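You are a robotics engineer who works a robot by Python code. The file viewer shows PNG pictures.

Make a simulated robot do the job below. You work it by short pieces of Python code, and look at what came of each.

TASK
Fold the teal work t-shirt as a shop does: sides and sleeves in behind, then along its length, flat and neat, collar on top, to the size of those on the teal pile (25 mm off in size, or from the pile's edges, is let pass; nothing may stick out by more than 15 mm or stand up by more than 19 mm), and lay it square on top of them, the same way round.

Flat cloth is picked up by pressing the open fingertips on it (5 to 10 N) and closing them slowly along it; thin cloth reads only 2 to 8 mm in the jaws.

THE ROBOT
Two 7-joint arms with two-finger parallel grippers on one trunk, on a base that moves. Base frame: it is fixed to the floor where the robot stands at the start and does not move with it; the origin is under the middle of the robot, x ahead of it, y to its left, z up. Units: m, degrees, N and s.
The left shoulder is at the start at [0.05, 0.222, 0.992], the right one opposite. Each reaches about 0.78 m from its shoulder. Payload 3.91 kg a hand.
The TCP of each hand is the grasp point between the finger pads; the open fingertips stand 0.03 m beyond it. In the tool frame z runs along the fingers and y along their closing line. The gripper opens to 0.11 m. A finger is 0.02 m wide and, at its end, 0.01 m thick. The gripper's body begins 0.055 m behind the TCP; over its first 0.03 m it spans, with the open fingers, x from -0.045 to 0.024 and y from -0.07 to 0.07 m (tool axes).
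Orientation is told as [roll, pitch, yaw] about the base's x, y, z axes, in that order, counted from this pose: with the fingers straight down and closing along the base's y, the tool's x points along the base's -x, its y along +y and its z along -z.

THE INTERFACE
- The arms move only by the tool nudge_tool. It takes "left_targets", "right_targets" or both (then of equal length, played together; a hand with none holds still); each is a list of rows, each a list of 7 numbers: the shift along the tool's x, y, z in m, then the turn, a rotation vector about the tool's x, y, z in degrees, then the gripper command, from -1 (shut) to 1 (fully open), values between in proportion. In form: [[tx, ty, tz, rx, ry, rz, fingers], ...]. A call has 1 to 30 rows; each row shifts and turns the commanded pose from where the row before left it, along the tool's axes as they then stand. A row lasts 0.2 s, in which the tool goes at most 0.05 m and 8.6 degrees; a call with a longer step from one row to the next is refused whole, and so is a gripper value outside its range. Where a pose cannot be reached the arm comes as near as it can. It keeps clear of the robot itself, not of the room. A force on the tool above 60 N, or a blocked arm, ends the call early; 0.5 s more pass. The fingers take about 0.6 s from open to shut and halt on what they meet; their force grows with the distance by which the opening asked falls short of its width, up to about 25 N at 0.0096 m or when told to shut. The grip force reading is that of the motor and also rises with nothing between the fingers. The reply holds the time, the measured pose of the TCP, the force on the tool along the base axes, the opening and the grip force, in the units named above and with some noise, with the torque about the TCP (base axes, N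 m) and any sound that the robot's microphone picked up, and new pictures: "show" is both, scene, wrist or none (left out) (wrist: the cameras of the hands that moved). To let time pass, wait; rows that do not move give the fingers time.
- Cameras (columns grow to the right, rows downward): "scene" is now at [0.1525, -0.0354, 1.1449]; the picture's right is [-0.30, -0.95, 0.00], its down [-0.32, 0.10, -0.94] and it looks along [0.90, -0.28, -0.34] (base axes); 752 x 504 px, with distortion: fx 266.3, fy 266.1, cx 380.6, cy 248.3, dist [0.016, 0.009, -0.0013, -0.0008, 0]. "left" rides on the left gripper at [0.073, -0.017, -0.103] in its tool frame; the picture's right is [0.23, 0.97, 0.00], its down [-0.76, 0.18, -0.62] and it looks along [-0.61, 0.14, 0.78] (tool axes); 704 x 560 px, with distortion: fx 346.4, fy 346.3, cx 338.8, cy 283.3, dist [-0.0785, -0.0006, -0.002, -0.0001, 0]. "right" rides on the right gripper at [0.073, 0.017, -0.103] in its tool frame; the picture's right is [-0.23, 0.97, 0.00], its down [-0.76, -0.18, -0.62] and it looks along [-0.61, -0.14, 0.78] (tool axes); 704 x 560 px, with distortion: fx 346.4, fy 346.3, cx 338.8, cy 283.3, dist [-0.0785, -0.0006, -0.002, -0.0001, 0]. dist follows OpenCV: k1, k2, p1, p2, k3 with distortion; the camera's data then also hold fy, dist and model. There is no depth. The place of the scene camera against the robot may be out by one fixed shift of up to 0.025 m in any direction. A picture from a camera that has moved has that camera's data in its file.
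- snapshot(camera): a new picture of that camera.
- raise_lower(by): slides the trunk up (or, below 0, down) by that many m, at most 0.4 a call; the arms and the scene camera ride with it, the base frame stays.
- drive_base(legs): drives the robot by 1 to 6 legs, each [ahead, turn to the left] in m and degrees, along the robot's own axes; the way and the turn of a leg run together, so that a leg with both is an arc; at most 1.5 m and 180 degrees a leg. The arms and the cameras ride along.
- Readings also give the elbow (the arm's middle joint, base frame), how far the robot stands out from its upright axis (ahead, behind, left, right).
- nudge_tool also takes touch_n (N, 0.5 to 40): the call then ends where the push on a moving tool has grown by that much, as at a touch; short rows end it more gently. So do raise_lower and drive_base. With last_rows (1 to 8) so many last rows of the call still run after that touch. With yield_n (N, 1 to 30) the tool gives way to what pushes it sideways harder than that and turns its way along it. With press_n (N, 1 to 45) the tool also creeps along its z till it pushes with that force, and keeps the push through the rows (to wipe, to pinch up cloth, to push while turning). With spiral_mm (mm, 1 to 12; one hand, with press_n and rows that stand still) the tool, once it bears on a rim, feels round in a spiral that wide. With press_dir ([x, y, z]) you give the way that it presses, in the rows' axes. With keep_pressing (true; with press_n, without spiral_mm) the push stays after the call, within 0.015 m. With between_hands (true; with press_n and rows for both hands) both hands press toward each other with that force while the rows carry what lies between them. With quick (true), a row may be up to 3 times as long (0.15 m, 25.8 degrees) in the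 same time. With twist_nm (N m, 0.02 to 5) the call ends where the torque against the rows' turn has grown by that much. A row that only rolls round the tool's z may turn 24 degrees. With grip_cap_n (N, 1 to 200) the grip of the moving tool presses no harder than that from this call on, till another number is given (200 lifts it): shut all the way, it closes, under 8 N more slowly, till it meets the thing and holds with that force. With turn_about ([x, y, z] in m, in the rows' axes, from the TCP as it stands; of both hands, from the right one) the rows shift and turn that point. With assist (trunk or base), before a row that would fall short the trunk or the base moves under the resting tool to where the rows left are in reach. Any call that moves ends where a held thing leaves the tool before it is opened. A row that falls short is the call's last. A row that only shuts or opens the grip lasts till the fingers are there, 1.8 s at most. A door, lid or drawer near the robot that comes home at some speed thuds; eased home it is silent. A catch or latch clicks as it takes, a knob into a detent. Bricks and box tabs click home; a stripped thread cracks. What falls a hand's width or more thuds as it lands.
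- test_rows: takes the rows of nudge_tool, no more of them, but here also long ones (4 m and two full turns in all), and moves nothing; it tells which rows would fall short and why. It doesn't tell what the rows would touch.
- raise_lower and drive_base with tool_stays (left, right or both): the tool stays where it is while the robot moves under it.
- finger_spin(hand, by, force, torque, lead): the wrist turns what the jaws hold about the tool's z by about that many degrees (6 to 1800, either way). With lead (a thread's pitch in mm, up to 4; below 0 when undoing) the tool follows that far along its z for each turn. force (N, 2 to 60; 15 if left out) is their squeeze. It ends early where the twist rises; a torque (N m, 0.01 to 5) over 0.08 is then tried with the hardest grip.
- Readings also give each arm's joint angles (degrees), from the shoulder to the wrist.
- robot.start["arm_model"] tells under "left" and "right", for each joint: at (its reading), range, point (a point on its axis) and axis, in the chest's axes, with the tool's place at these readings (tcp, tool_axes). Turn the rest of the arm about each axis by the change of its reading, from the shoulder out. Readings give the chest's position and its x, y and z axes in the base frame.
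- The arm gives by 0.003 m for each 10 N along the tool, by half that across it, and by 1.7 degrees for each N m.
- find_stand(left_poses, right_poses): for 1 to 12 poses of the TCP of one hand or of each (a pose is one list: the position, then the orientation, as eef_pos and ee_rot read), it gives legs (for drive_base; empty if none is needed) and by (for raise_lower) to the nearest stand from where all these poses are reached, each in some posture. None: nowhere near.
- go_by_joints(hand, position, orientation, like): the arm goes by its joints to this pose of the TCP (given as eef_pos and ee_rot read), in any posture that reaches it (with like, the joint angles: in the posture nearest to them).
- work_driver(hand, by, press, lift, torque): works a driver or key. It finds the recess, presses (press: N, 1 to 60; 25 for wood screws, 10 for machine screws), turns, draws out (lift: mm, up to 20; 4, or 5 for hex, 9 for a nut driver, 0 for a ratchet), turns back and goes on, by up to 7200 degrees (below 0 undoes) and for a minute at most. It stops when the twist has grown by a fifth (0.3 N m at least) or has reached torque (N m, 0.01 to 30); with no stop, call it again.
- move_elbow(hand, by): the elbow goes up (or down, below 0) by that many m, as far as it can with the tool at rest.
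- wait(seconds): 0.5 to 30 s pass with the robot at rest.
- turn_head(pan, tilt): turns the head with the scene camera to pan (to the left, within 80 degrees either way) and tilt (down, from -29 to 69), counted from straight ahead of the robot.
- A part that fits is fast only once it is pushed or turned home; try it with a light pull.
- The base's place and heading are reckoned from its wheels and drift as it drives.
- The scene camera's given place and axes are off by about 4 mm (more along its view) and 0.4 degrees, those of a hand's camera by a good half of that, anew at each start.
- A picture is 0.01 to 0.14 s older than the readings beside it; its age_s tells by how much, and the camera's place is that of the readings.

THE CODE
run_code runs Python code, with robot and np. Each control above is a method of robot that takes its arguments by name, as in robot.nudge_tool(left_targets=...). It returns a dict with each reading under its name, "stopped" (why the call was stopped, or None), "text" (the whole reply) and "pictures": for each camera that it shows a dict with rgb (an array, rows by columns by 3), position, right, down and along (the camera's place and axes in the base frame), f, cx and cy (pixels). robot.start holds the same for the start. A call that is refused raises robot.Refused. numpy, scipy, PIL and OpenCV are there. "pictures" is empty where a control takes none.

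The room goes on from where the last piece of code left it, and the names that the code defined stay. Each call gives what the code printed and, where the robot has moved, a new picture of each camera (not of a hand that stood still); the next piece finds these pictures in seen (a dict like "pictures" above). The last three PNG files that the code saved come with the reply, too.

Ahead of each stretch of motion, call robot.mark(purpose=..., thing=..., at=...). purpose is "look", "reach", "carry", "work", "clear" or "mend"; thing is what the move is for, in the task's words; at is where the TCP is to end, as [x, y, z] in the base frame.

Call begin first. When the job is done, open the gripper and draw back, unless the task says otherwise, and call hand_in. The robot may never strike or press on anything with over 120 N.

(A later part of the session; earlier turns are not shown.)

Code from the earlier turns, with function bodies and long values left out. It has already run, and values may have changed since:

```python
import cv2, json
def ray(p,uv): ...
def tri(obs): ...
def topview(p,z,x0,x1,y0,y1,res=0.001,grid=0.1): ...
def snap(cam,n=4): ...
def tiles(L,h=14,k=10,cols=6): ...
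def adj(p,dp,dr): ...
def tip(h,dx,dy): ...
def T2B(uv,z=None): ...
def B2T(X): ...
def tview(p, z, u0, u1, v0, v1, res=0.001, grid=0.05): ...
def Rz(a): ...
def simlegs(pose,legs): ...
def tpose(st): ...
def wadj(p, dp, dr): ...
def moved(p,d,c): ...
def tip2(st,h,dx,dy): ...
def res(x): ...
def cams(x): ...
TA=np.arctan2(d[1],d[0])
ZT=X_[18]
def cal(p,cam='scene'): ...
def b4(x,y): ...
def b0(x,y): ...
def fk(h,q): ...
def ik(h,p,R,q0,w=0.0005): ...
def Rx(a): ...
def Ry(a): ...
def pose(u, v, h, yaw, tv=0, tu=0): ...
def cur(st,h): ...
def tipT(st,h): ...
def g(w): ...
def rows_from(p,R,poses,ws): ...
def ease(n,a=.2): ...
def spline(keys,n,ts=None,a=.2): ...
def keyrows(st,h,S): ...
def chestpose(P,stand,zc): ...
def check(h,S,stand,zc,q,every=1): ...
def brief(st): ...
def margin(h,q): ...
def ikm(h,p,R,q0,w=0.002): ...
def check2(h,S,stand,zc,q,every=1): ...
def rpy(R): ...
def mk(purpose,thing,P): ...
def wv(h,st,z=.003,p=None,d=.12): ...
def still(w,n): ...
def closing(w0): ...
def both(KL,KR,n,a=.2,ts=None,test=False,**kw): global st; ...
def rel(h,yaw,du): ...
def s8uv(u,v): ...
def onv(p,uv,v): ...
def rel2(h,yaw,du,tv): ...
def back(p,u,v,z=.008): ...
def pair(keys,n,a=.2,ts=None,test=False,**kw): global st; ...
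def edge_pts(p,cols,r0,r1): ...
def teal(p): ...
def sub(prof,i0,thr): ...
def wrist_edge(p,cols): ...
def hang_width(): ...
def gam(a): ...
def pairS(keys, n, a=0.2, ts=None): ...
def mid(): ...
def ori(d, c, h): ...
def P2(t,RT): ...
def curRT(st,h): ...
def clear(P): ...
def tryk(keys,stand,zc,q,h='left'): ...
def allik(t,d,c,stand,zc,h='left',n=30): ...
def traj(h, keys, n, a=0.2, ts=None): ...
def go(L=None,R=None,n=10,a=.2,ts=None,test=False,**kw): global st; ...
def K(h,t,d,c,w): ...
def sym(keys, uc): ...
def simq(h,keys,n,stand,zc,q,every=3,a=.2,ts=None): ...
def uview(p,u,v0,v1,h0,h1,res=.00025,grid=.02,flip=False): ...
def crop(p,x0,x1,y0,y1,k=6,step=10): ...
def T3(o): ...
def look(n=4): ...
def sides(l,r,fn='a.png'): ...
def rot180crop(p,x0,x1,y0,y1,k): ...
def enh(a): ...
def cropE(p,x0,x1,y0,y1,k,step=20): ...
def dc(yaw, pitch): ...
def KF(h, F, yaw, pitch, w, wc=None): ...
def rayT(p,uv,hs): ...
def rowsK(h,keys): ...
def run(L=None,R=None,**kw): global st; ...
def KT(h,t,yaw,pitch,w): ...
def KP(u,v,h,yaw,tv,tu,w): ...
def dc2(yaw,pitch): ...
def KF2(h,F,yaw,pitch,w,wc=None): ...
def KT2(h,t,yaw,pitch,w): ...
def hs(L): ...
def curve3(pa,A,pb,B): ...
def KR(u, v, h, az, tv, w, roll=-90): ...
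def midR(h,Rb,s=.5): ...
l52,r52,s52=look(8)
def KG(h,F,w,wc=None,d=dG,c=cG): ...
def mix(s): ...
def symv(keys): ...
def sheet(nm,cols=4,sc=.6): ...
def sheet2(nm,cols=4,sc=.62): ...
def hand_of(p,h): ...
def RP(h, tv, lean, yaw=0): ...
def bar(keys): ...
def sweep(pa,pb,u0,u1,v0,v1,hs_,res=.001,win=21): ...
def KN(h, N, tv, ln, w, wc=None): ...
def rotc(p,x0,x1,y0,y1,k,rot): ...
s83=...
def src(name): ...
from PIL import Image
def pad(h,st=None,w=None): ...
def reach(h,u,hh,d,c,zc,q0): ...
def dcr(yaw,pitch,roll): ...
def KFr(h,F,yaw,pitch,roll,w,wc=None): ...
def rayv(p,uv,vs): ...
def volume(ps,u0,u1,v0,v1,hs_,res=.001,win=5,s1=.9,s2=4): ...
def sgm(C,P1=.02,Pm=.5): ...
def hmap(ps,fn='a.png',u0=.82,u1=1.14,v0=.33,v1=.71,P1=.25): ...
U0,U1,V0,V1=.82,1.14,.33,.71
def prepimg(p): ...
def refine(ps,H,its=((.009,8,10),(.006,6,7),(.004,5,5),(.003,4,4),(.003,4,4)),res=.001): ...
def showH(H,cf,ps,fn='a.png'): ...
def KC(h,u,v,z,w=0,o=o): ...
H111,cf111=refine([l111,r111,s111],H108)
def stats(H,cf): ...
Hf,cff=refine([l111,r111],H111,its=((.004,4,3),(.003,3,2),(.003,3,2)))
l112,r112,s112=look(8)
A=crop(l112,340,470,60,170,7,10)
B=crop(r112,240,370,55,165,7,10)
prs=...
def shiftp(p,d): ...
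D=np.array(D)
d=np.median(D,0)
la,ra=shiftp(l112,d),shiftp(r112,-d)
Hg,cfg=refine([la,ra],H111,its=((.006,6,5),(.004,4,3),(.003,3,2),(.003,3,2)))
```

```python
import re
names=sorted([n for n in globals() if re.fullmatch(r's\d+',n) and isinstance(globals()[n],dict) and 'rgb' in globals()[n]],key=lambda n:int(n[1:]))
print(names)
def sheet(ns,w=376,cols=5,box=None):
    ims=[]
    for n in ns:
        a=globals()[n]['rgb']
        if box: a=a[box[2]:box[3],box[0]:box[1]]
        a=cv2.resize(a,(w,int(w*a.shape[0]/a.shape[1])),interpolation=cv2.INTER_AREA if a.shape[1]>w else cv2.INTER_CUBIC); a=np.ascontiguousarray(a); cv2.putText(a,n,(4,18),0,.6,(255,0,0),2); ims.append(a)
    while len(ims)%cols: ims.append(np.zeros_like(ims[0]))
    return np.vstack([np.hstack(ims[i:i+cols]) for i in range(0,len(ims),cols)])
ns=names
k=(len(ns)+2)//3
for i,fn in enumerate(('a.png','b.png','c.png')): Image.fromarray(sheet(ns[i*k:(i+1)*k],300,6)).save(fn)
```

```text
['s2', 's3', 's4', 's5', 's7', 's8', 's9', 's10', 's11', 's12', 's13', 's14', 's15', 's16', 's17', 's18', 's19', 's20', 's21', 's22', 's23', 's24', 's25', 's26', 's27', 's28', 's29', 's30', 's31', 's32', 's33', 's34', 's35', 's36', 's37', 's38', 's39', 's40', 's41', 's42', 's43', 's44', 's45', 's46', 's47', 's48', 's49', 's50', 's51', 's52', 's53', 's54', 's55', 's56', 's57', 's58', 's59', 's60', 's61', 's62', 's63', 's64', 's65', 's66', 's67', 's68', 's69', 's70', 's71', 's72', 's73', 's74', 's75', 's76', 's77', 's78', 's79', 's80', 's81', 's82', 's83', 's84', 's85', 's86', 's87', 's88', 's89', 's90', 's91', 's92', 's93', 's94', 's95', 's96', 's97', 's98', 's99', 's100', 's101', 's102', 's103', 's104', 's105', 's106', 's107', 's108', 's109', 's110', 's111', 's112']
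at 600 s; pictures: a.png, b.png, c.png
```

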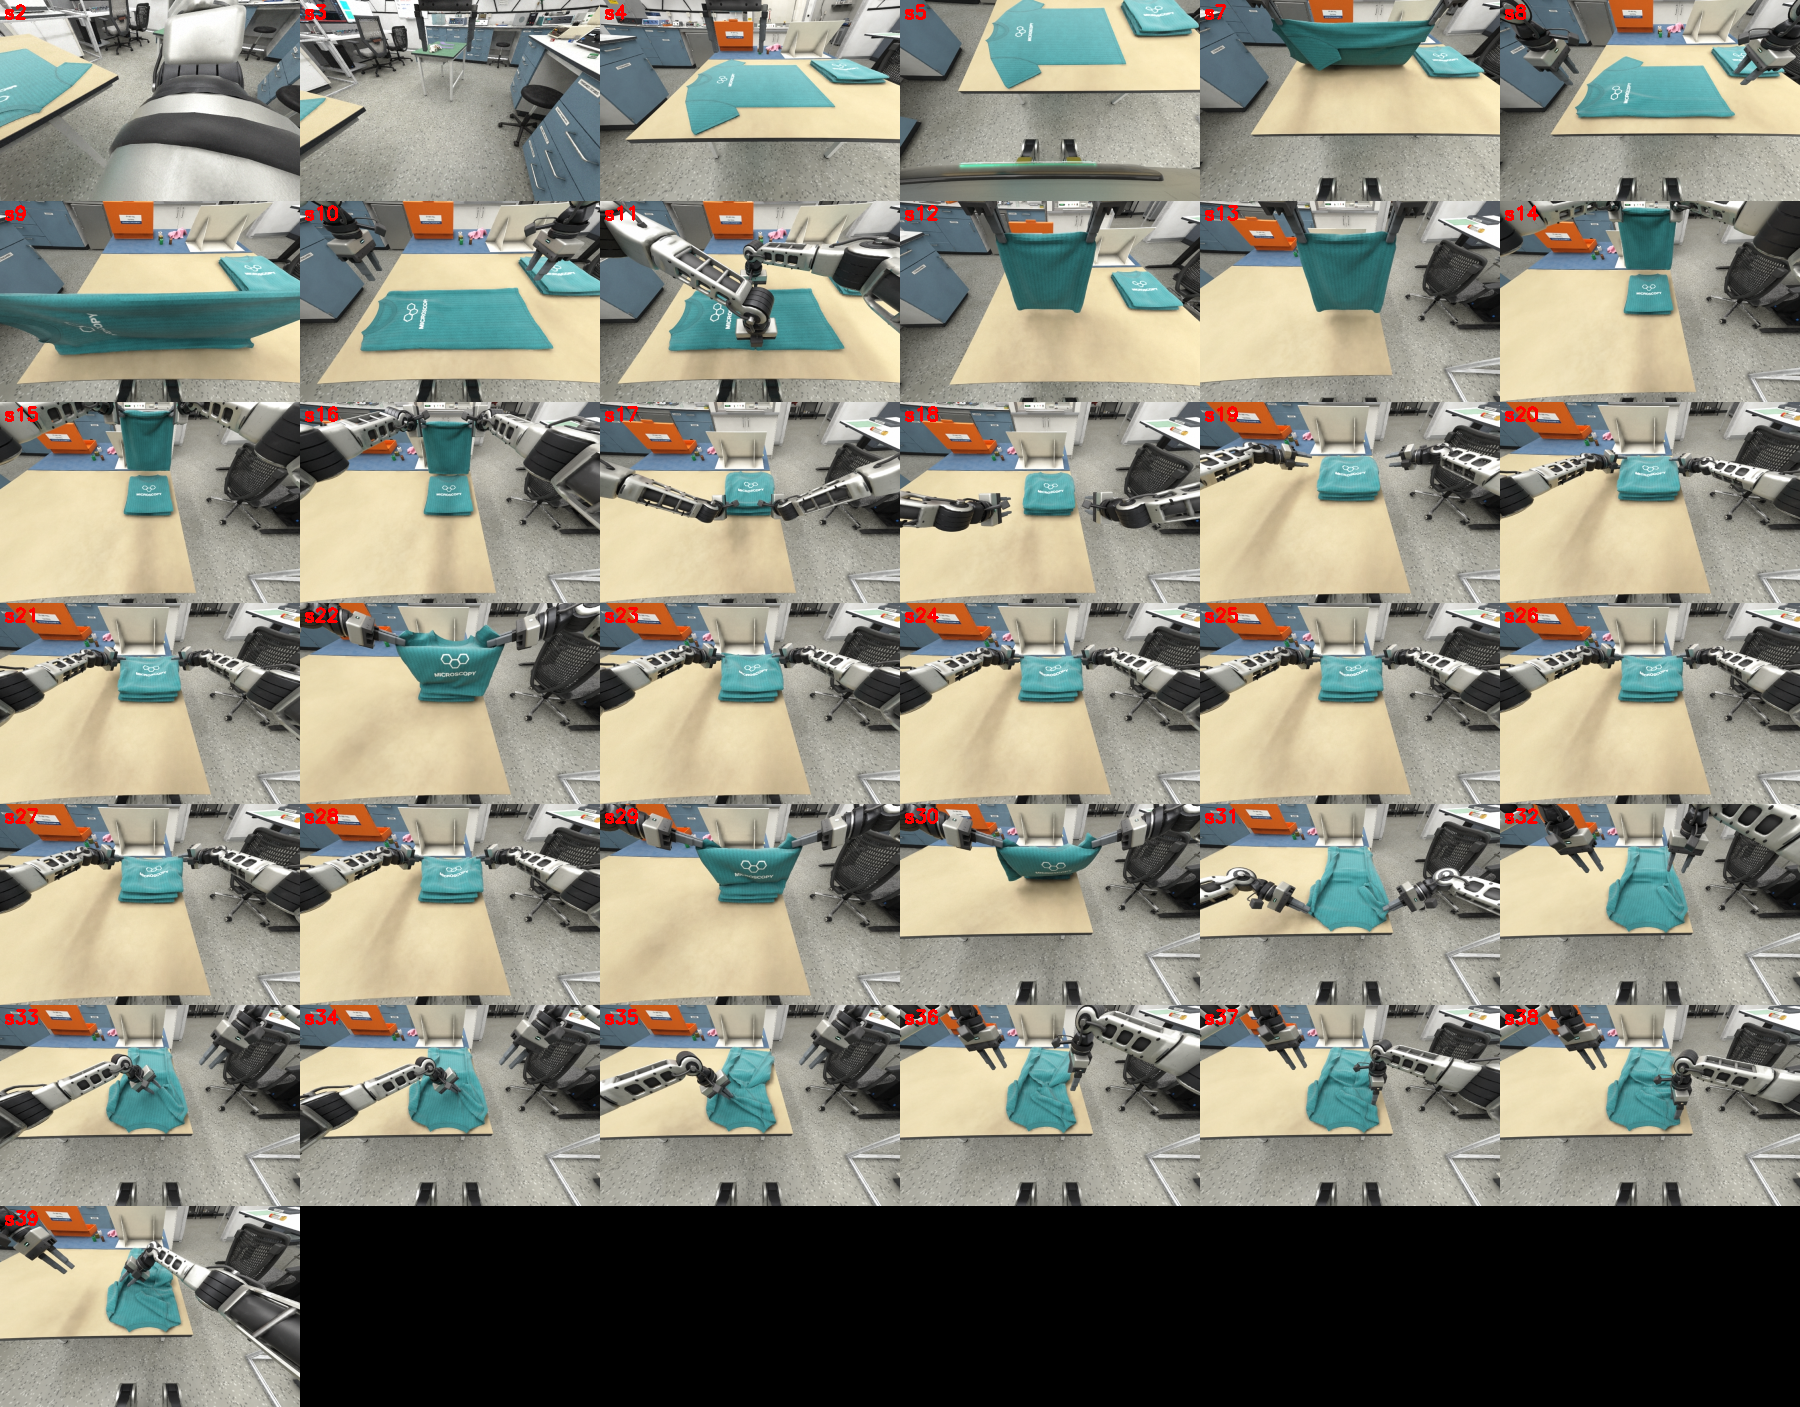

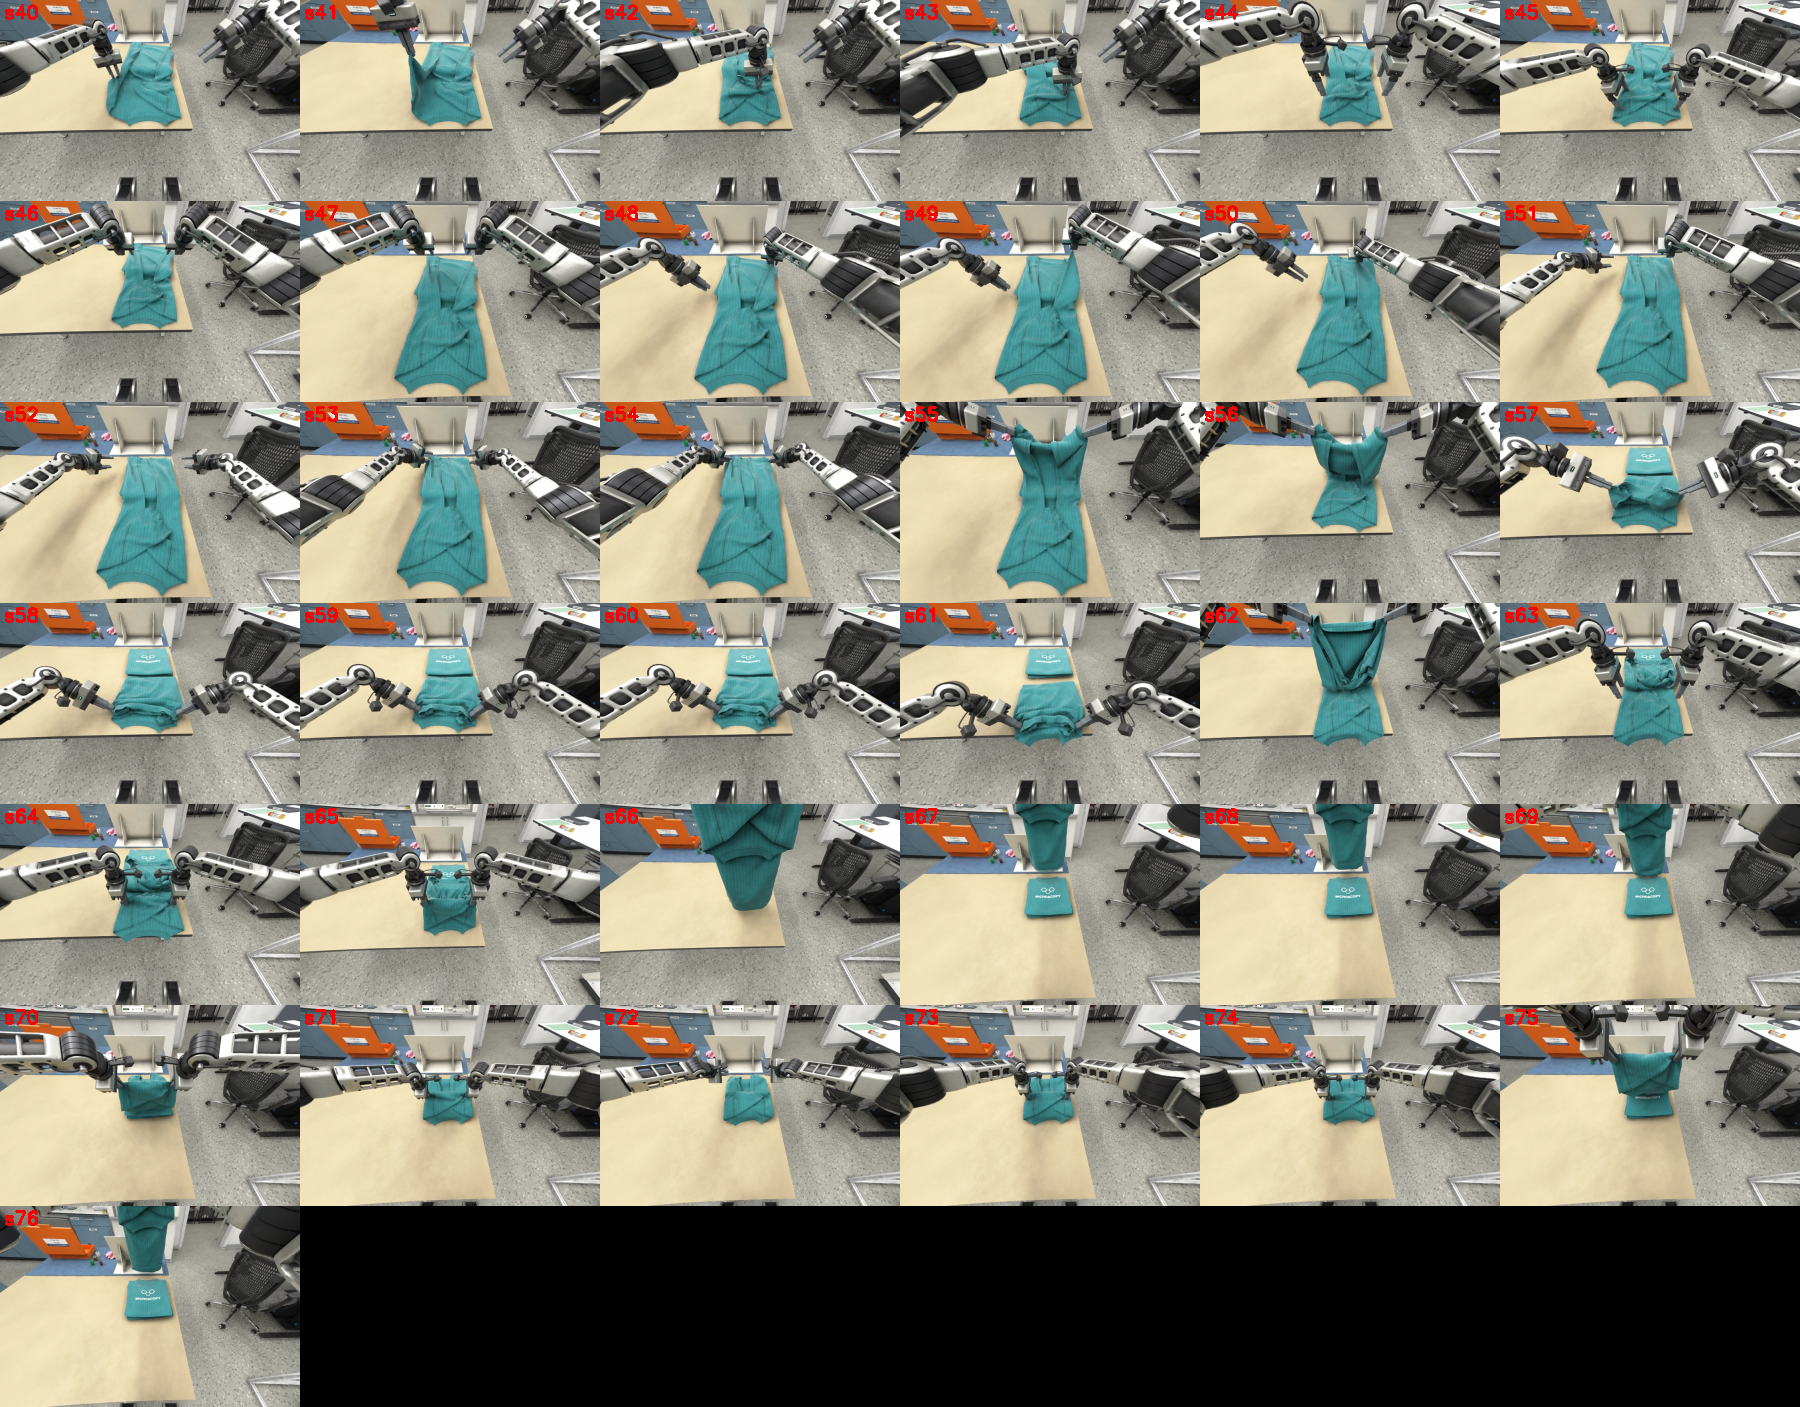

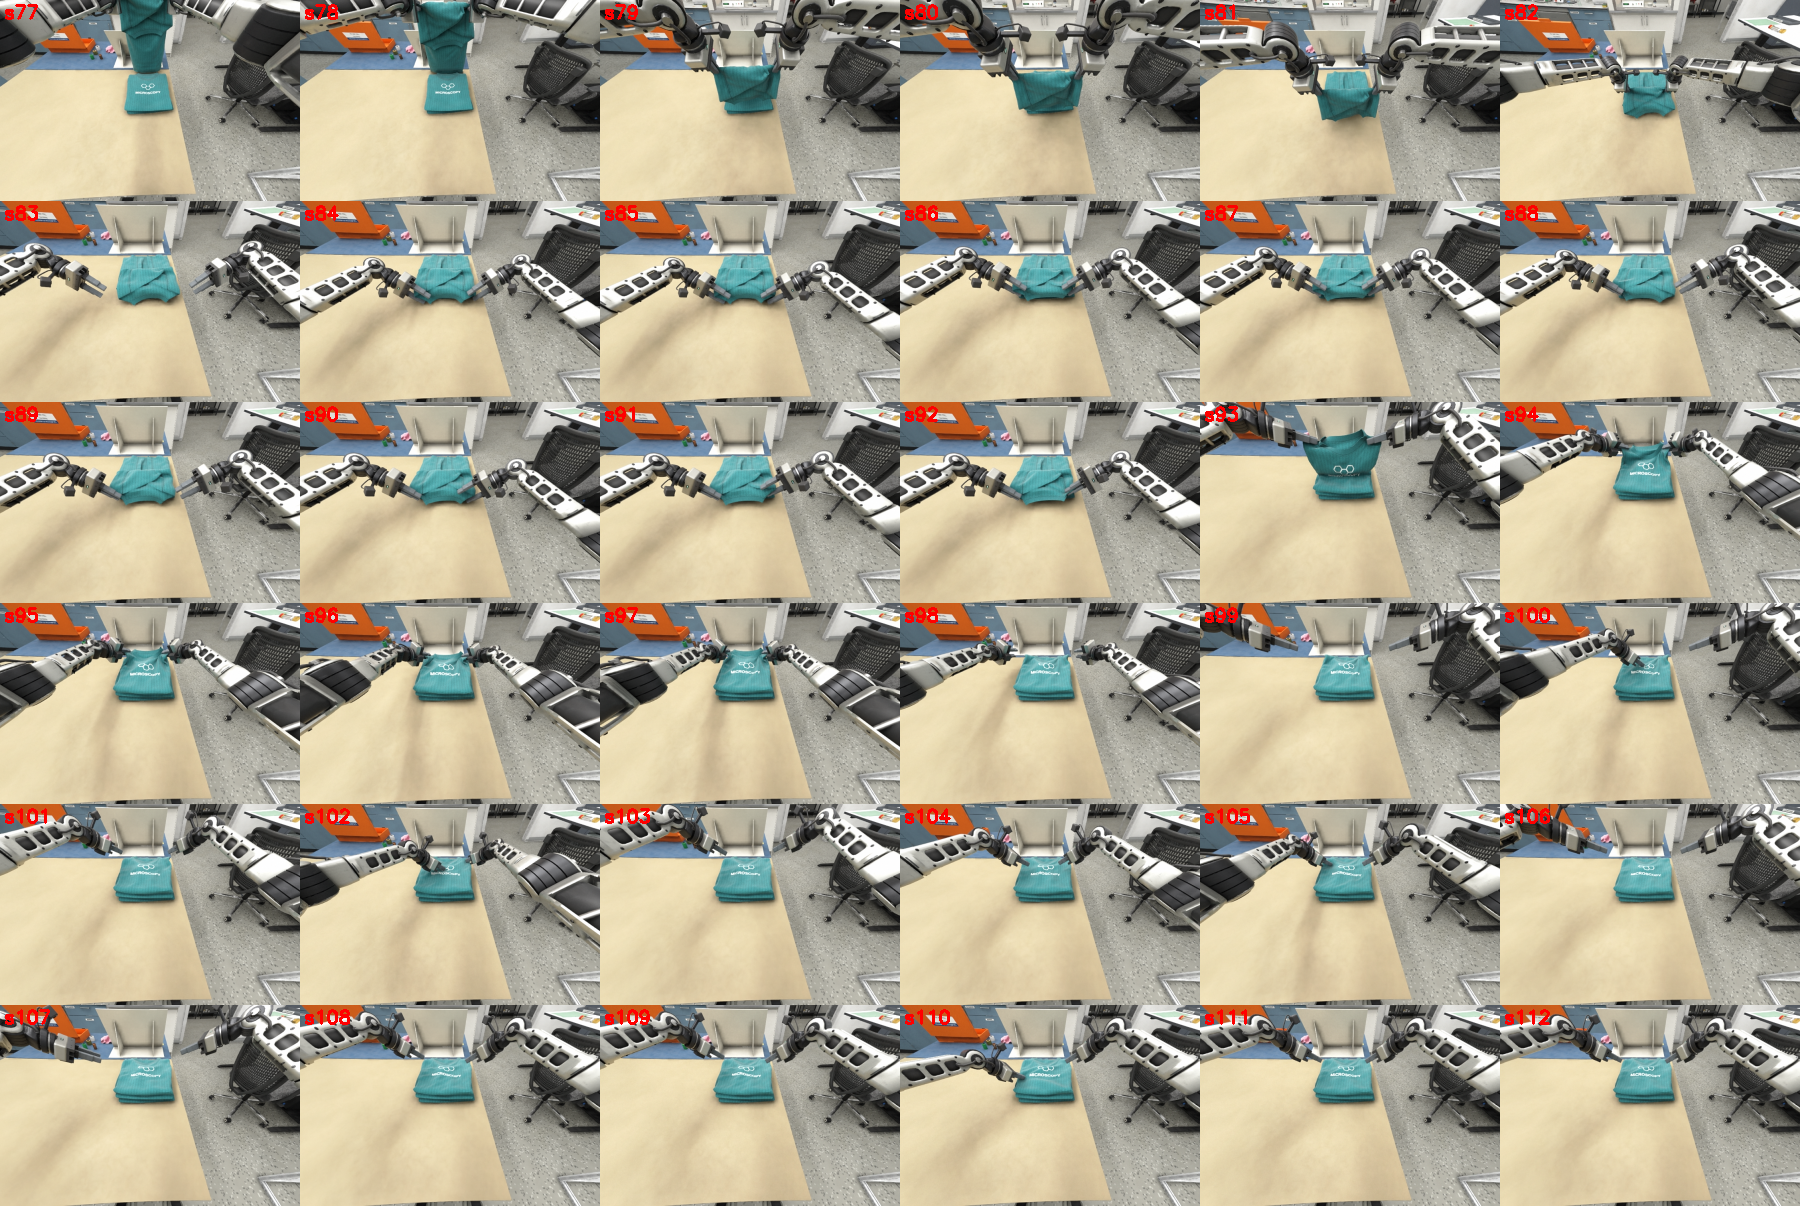

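```python
Image.fromarray(np.hstack([cropE(s52,220,480,130,480,3,20)[:1000],cv2.resize(cropE(s83,270,470,120,280,5,20),(1000,1000))])).save('a.png')
Image.fromarray(np.vstack([np.hstack([enh(gam(globals()['l%d'%i]['rgb'])),enh(gam(globals()['r%d'%i]['rgb']))]) for i in (83,93)])).save('b.png')
Image.fromarray(np.vstack([np.hstack([enh(gam(globals()['l%d'%i]['rgb'])),enh(gam(globals()['r%d'%i]['rgb']))]) for i in (98,99)])).save('c.png')
```

```text
at 600 s; pictures: a.png, b.png, c.png
```

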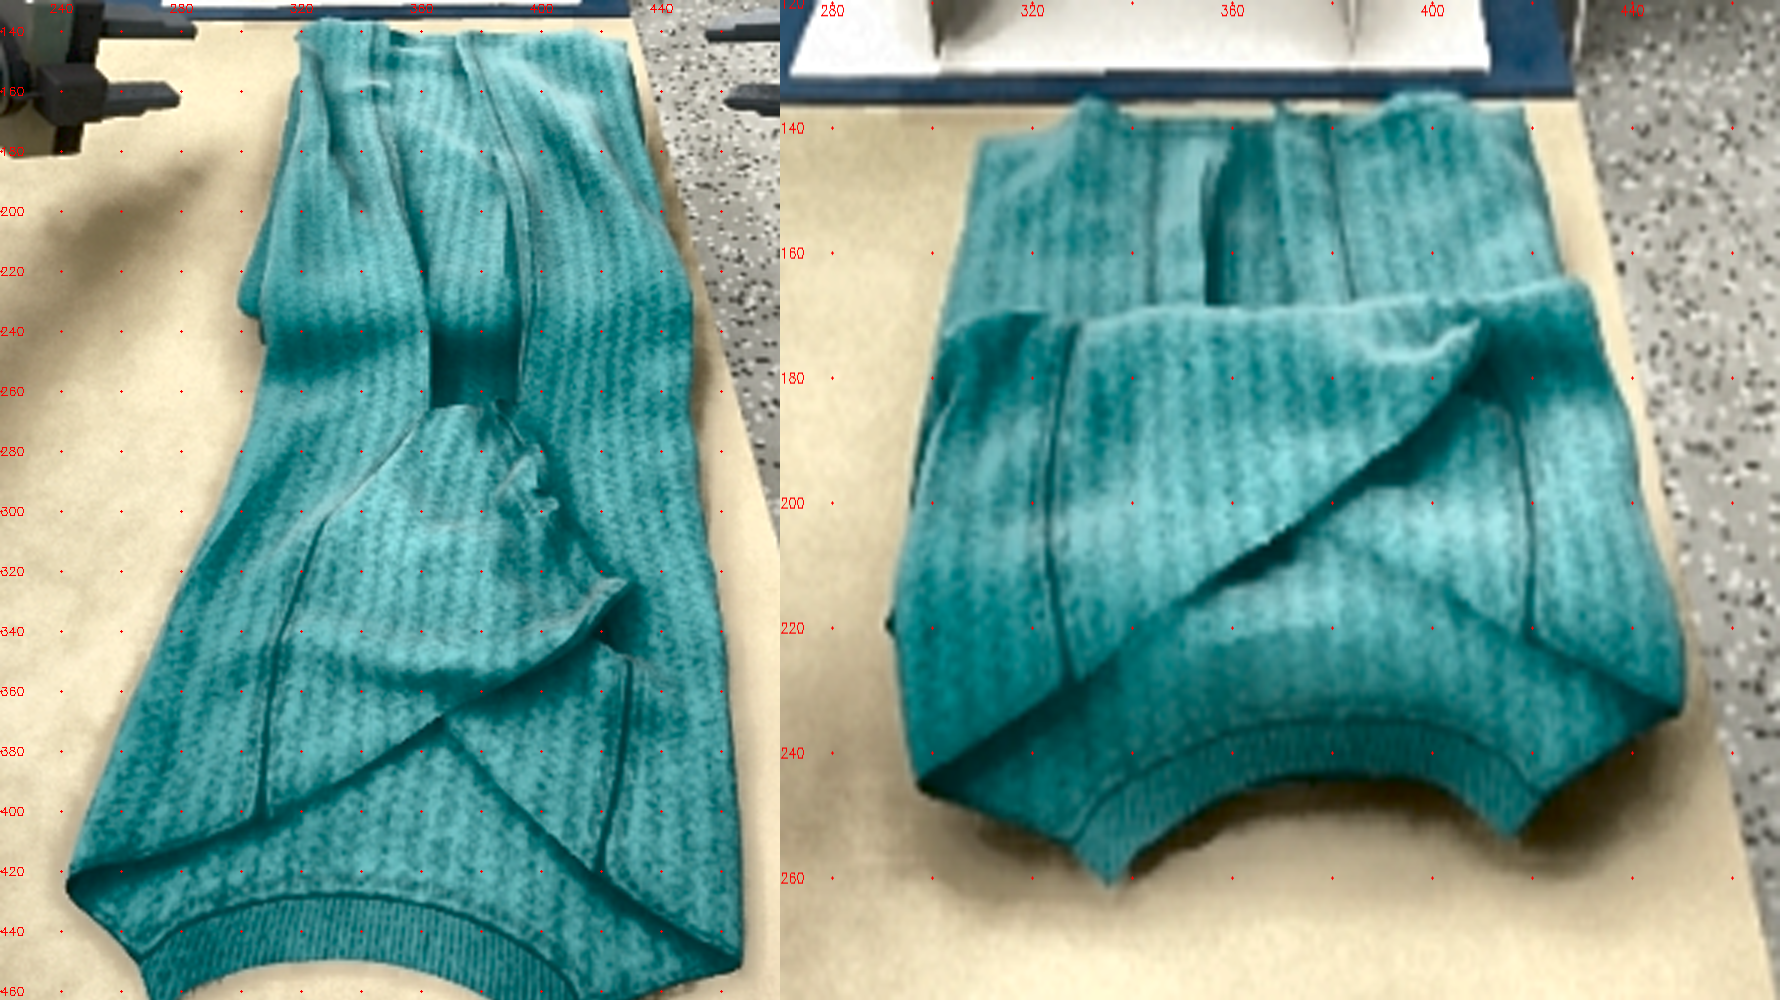

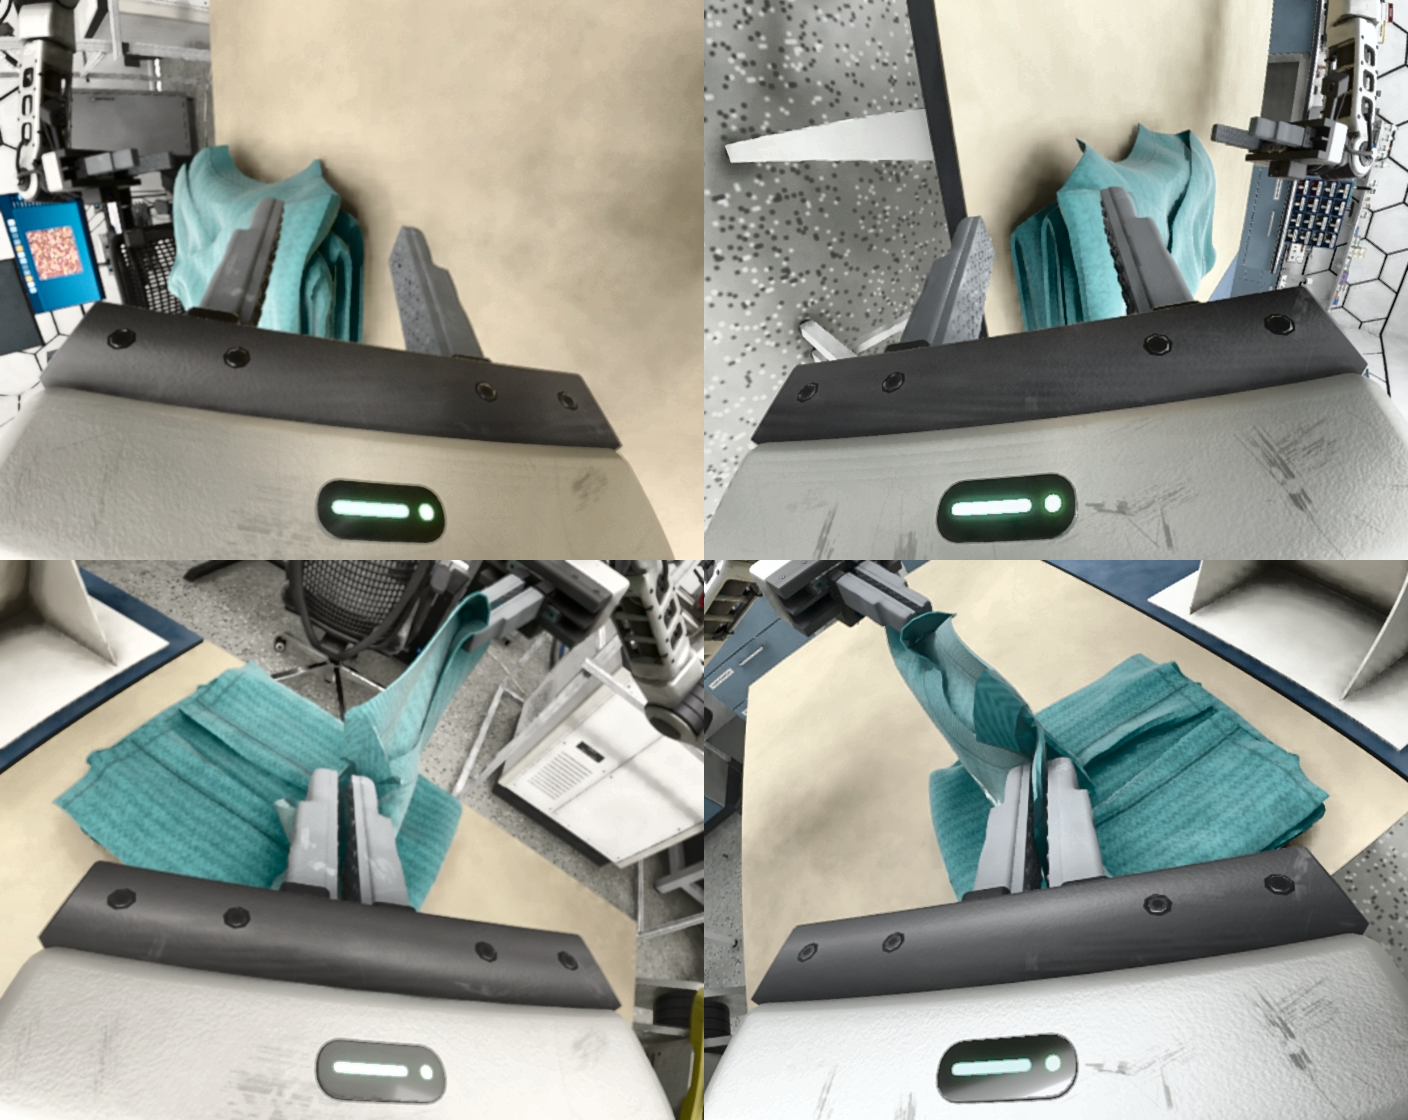

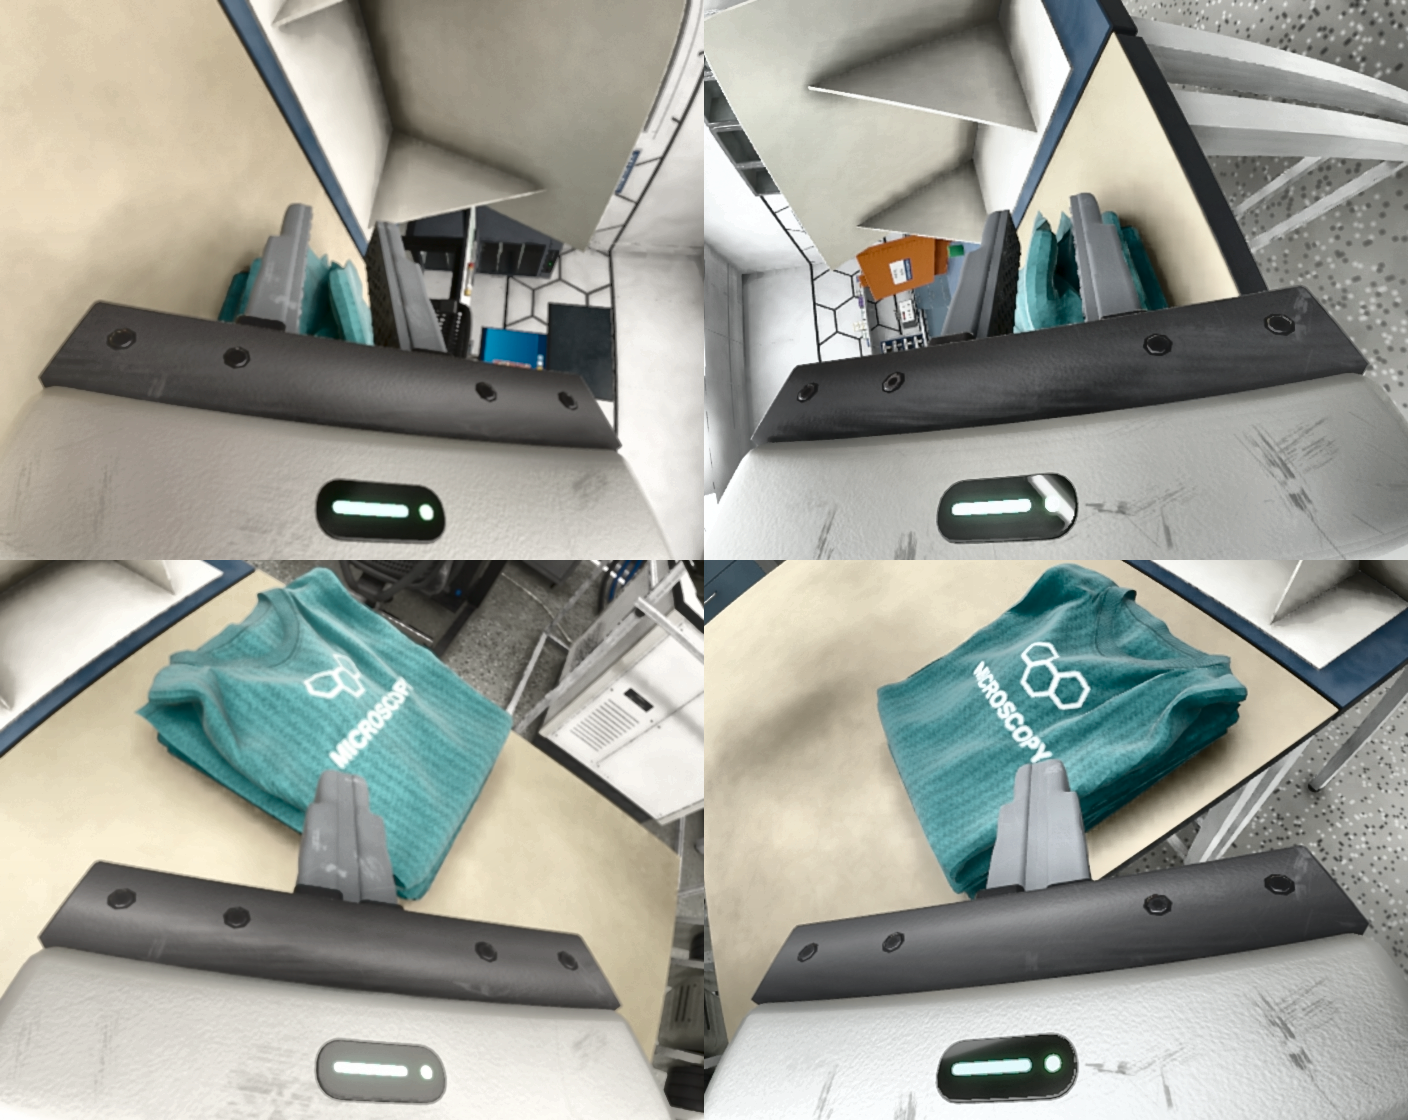

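```python
ims=[]
for i in (99,100,101,102,103,104,105,106,107,108,110,111):
    a=tview(globals()['s%d'%i],ZT+.062,.80,1.16,.33,.73,.0008); cv2.putText(a,str(i),(200,490),0,.8,(255,255,0),2); ims.append(a)
Image.fromarray(np.vstack([np.hstack(ims[i:i+4]) for i in (0,4,8)])).save('a.png')
ims=[]
for n in ['Hr101','Hr103','Hr104','Hr105','Hr106','Hr107','H108','Hg']:
    Hh=globals()[n]; col=np.ascontiguousarray(cv2.resize(cv2.applyColorMap(np.clip((Hh-.045)/.035*255,0,255).astype(np.uint8),cv2.COLORMAP_JET)[...,::-1],None,fx=1.4,fy=1.4)); cv2.putText(col,n,(5,520),0,.8,(255,255,255),2); ims.append(col)
Image.fromarray(np.vstack([np.hstack(ims[:4]),np.hstack(ims[4:])])).save('b.png')
```

```text
at 600 s; pictures: a.png, b.png
```

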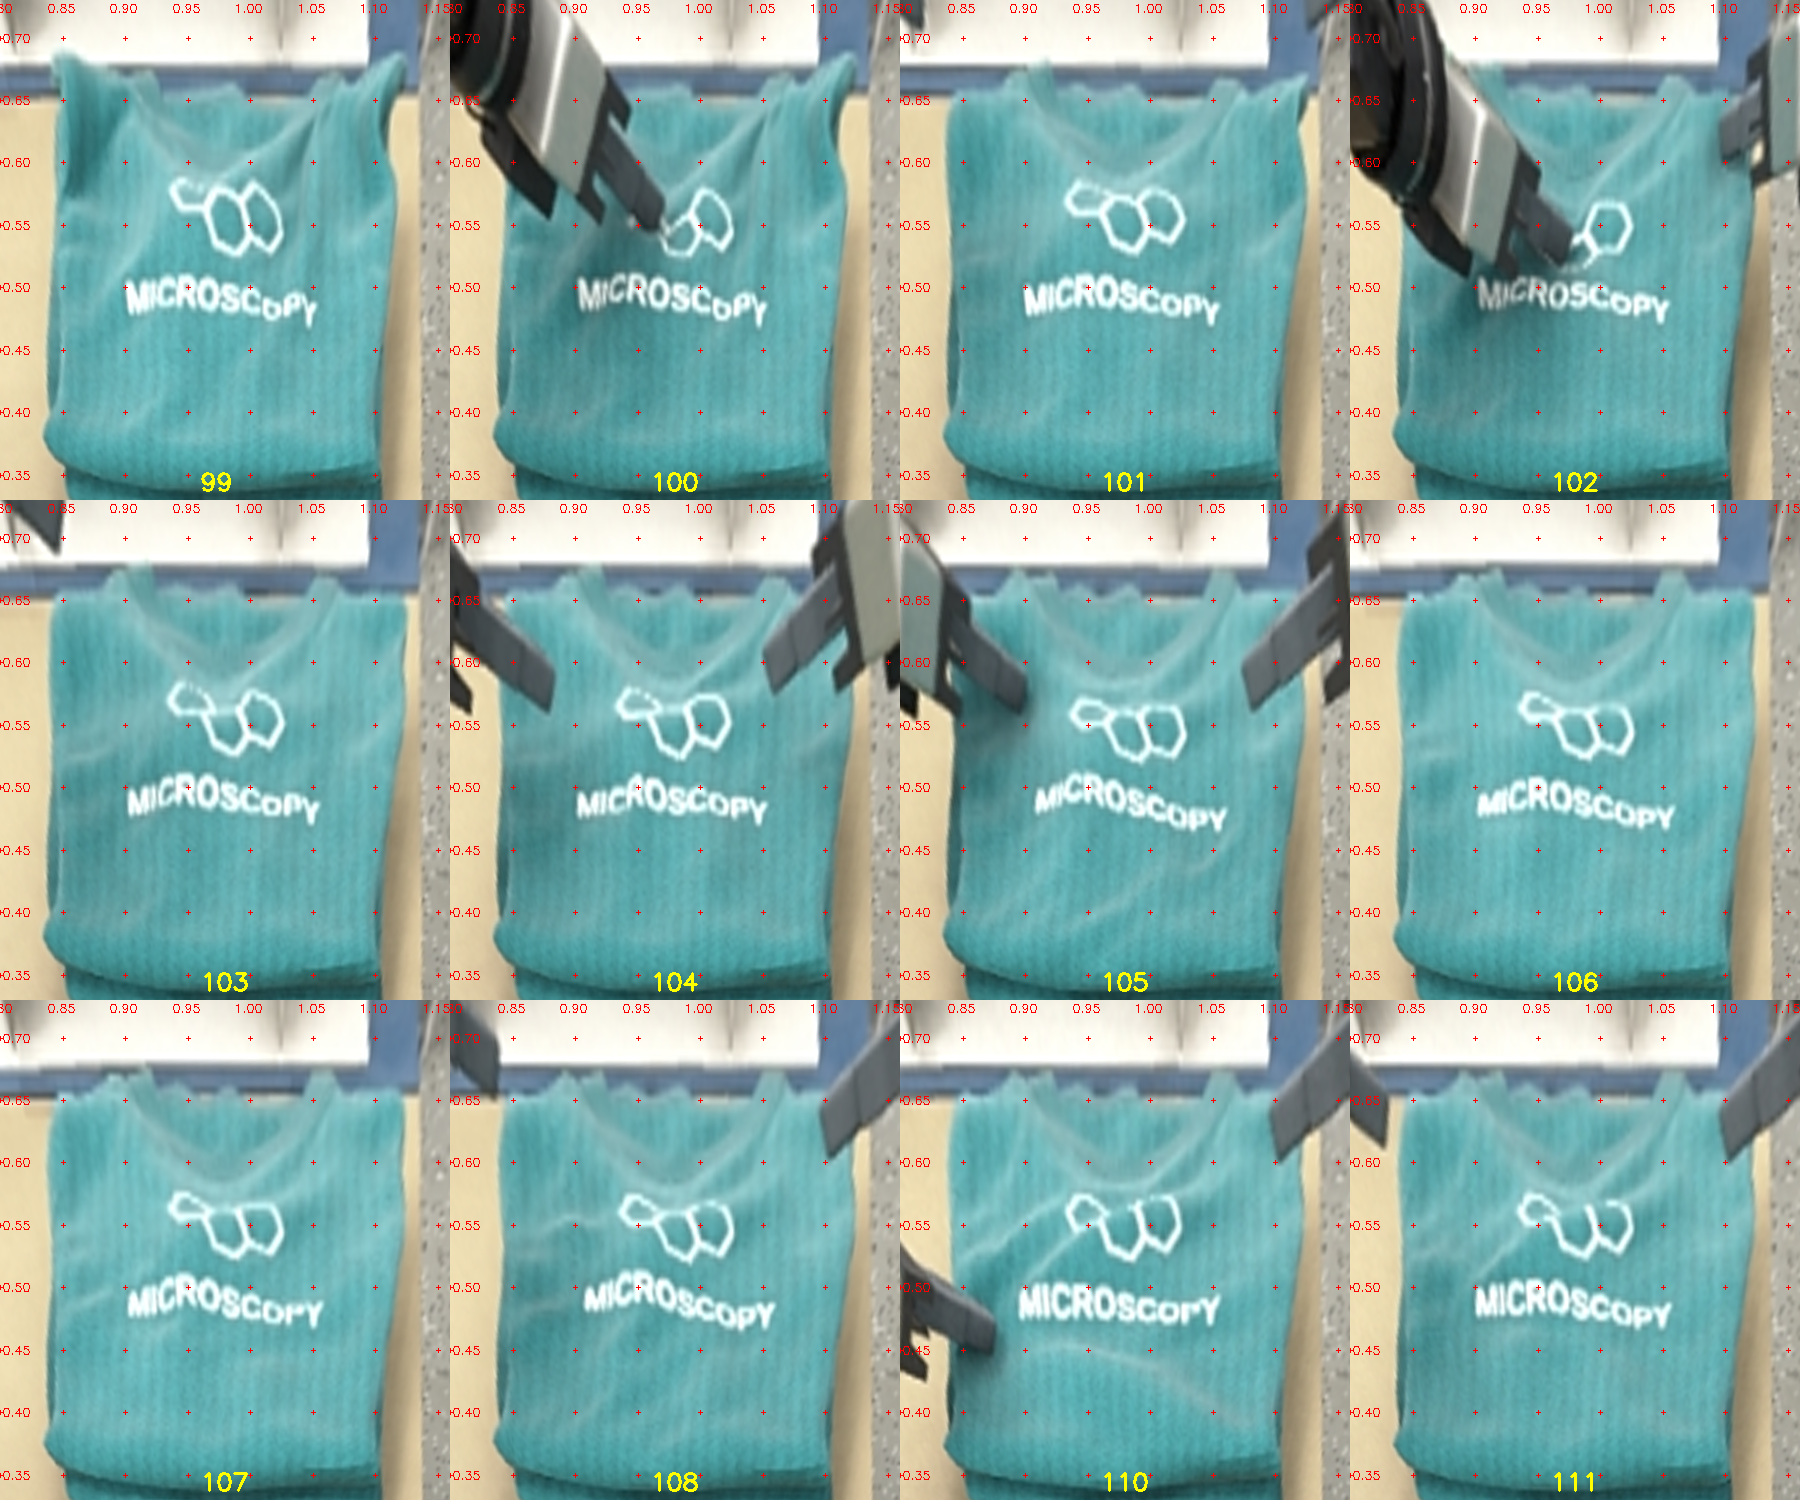

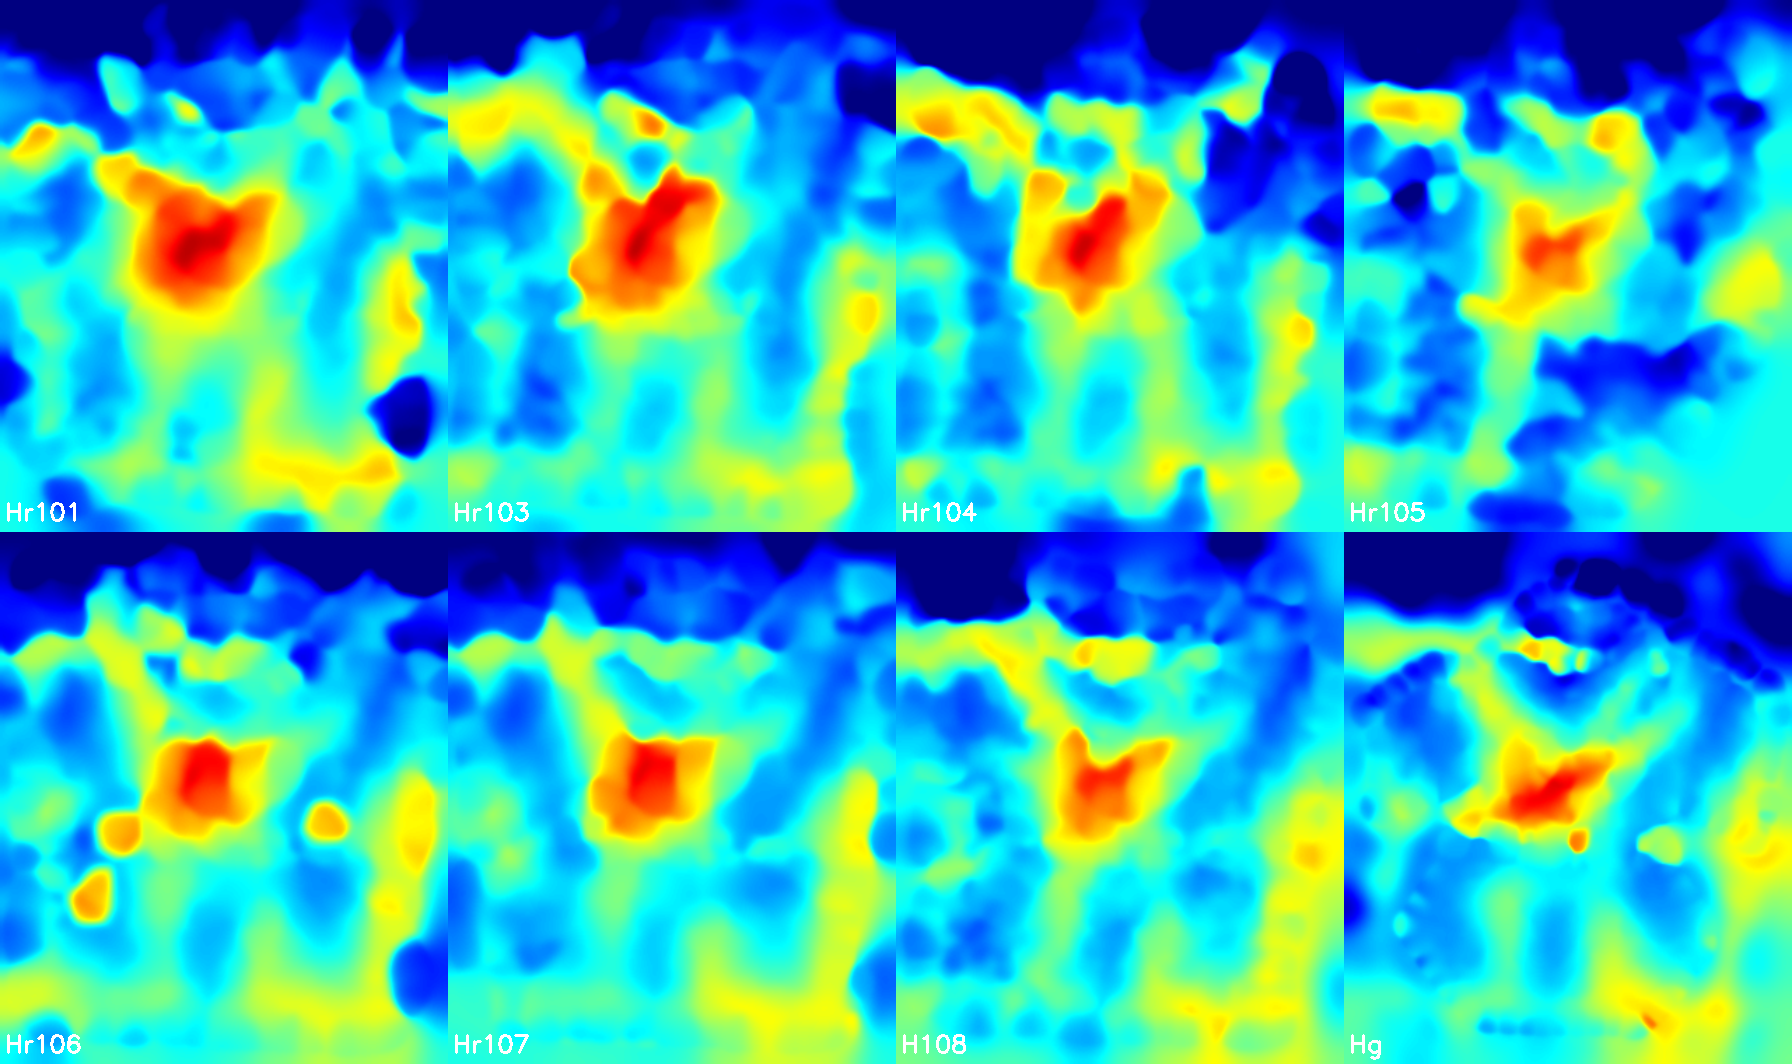

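```python
o2=dcr(32,42,90)
KL=[KC('left',.945,.488,.105,0,o2),KC('left',.964,.486,.074,0,o2),KC('left',.964,.488,.0625,0,o2)]
KR=[KC('right',1.005,.440,.105,0,o2),KC('right',.988,.432,.070,0,o2),KC('right',.988,.432,.0545,0,o2)]
print(go(L=KL,R=KR,n=14,test=True))
def body(h,k):
    p,R=P2(*k[:2]); pts=np.array([[x,y,z] for x in np.linspace(-.045,.024,4) for y in np.linspace(-.07,.07,8) for z in (-.055,-.085,-.12)]+[[.073+dx,dy+(.017 if h=='right' else -.017),-.103+dz] for dx in (-.02,.03) for dy in (-.025,.025) for dz in (-.03,.015)]+[[x,y,z] for x in (-.01,.01) for y in (-.01,.01) for z in (.03,0,-.03)])
    return p+pts@R.T
from scipy.spatial.distance import cdist
for a,b in zip(KL,KR): print(cdist(body('left',a),body('right',b)).min().round(3), (body('left',a)[:96,2].min()-ZT).round(3),(body('right',b)[:96,2].min()-ZT).round(3))
```

```text
left_targets max step 0.015 0.7
right_targets max step 0.017 0.7
every row is in reach
0.049 0.128 0.128
0.034 0.097 0.093
0.035 0.086 0.078
at 600 s; pictures: scene
```

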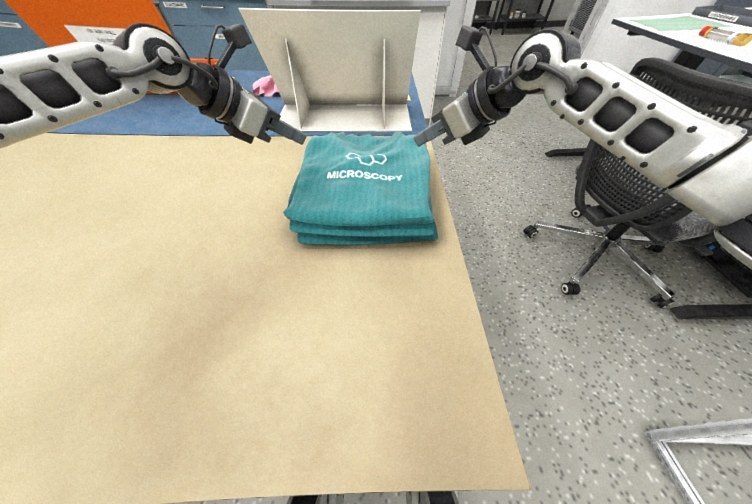

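```python
mk('reach','teal work t-shirt',P2(*KL[-1][:2]))
go(L=KL,R=KR,n=14)
l113,r113,s113=look(4)
Image.fromarray(cropE(s113,260,470,95,255,6,20)).save('a.png')
```

```text
t 602.8 stopped None stand [ 0.9941 -0.1339 89.1803] chest z 1.0988
left tip [0.9693 0.4917 0.0625] F [-0.6722 -1.6365  0.9   ] w 0.0 19.5 [76.1, 28.9, -84.3, 72.1, -84.4, 39.2, -22.7]
right tip [0.9829 0.4363 0.0544] F [ 0.0403 -2.1186  1.5   ] w 0.0 19.3 [61.7, 26.9, -67.1, 85.9, -109.6, 49.1, -8.4]
["left joints allow a turn about the tool's z of: [150.0, -200.0]", "right joints allow a turn about the tool's z of: [220.0, -170.0]"]
at 603 s; pictures: scene, right, left, a.png
```

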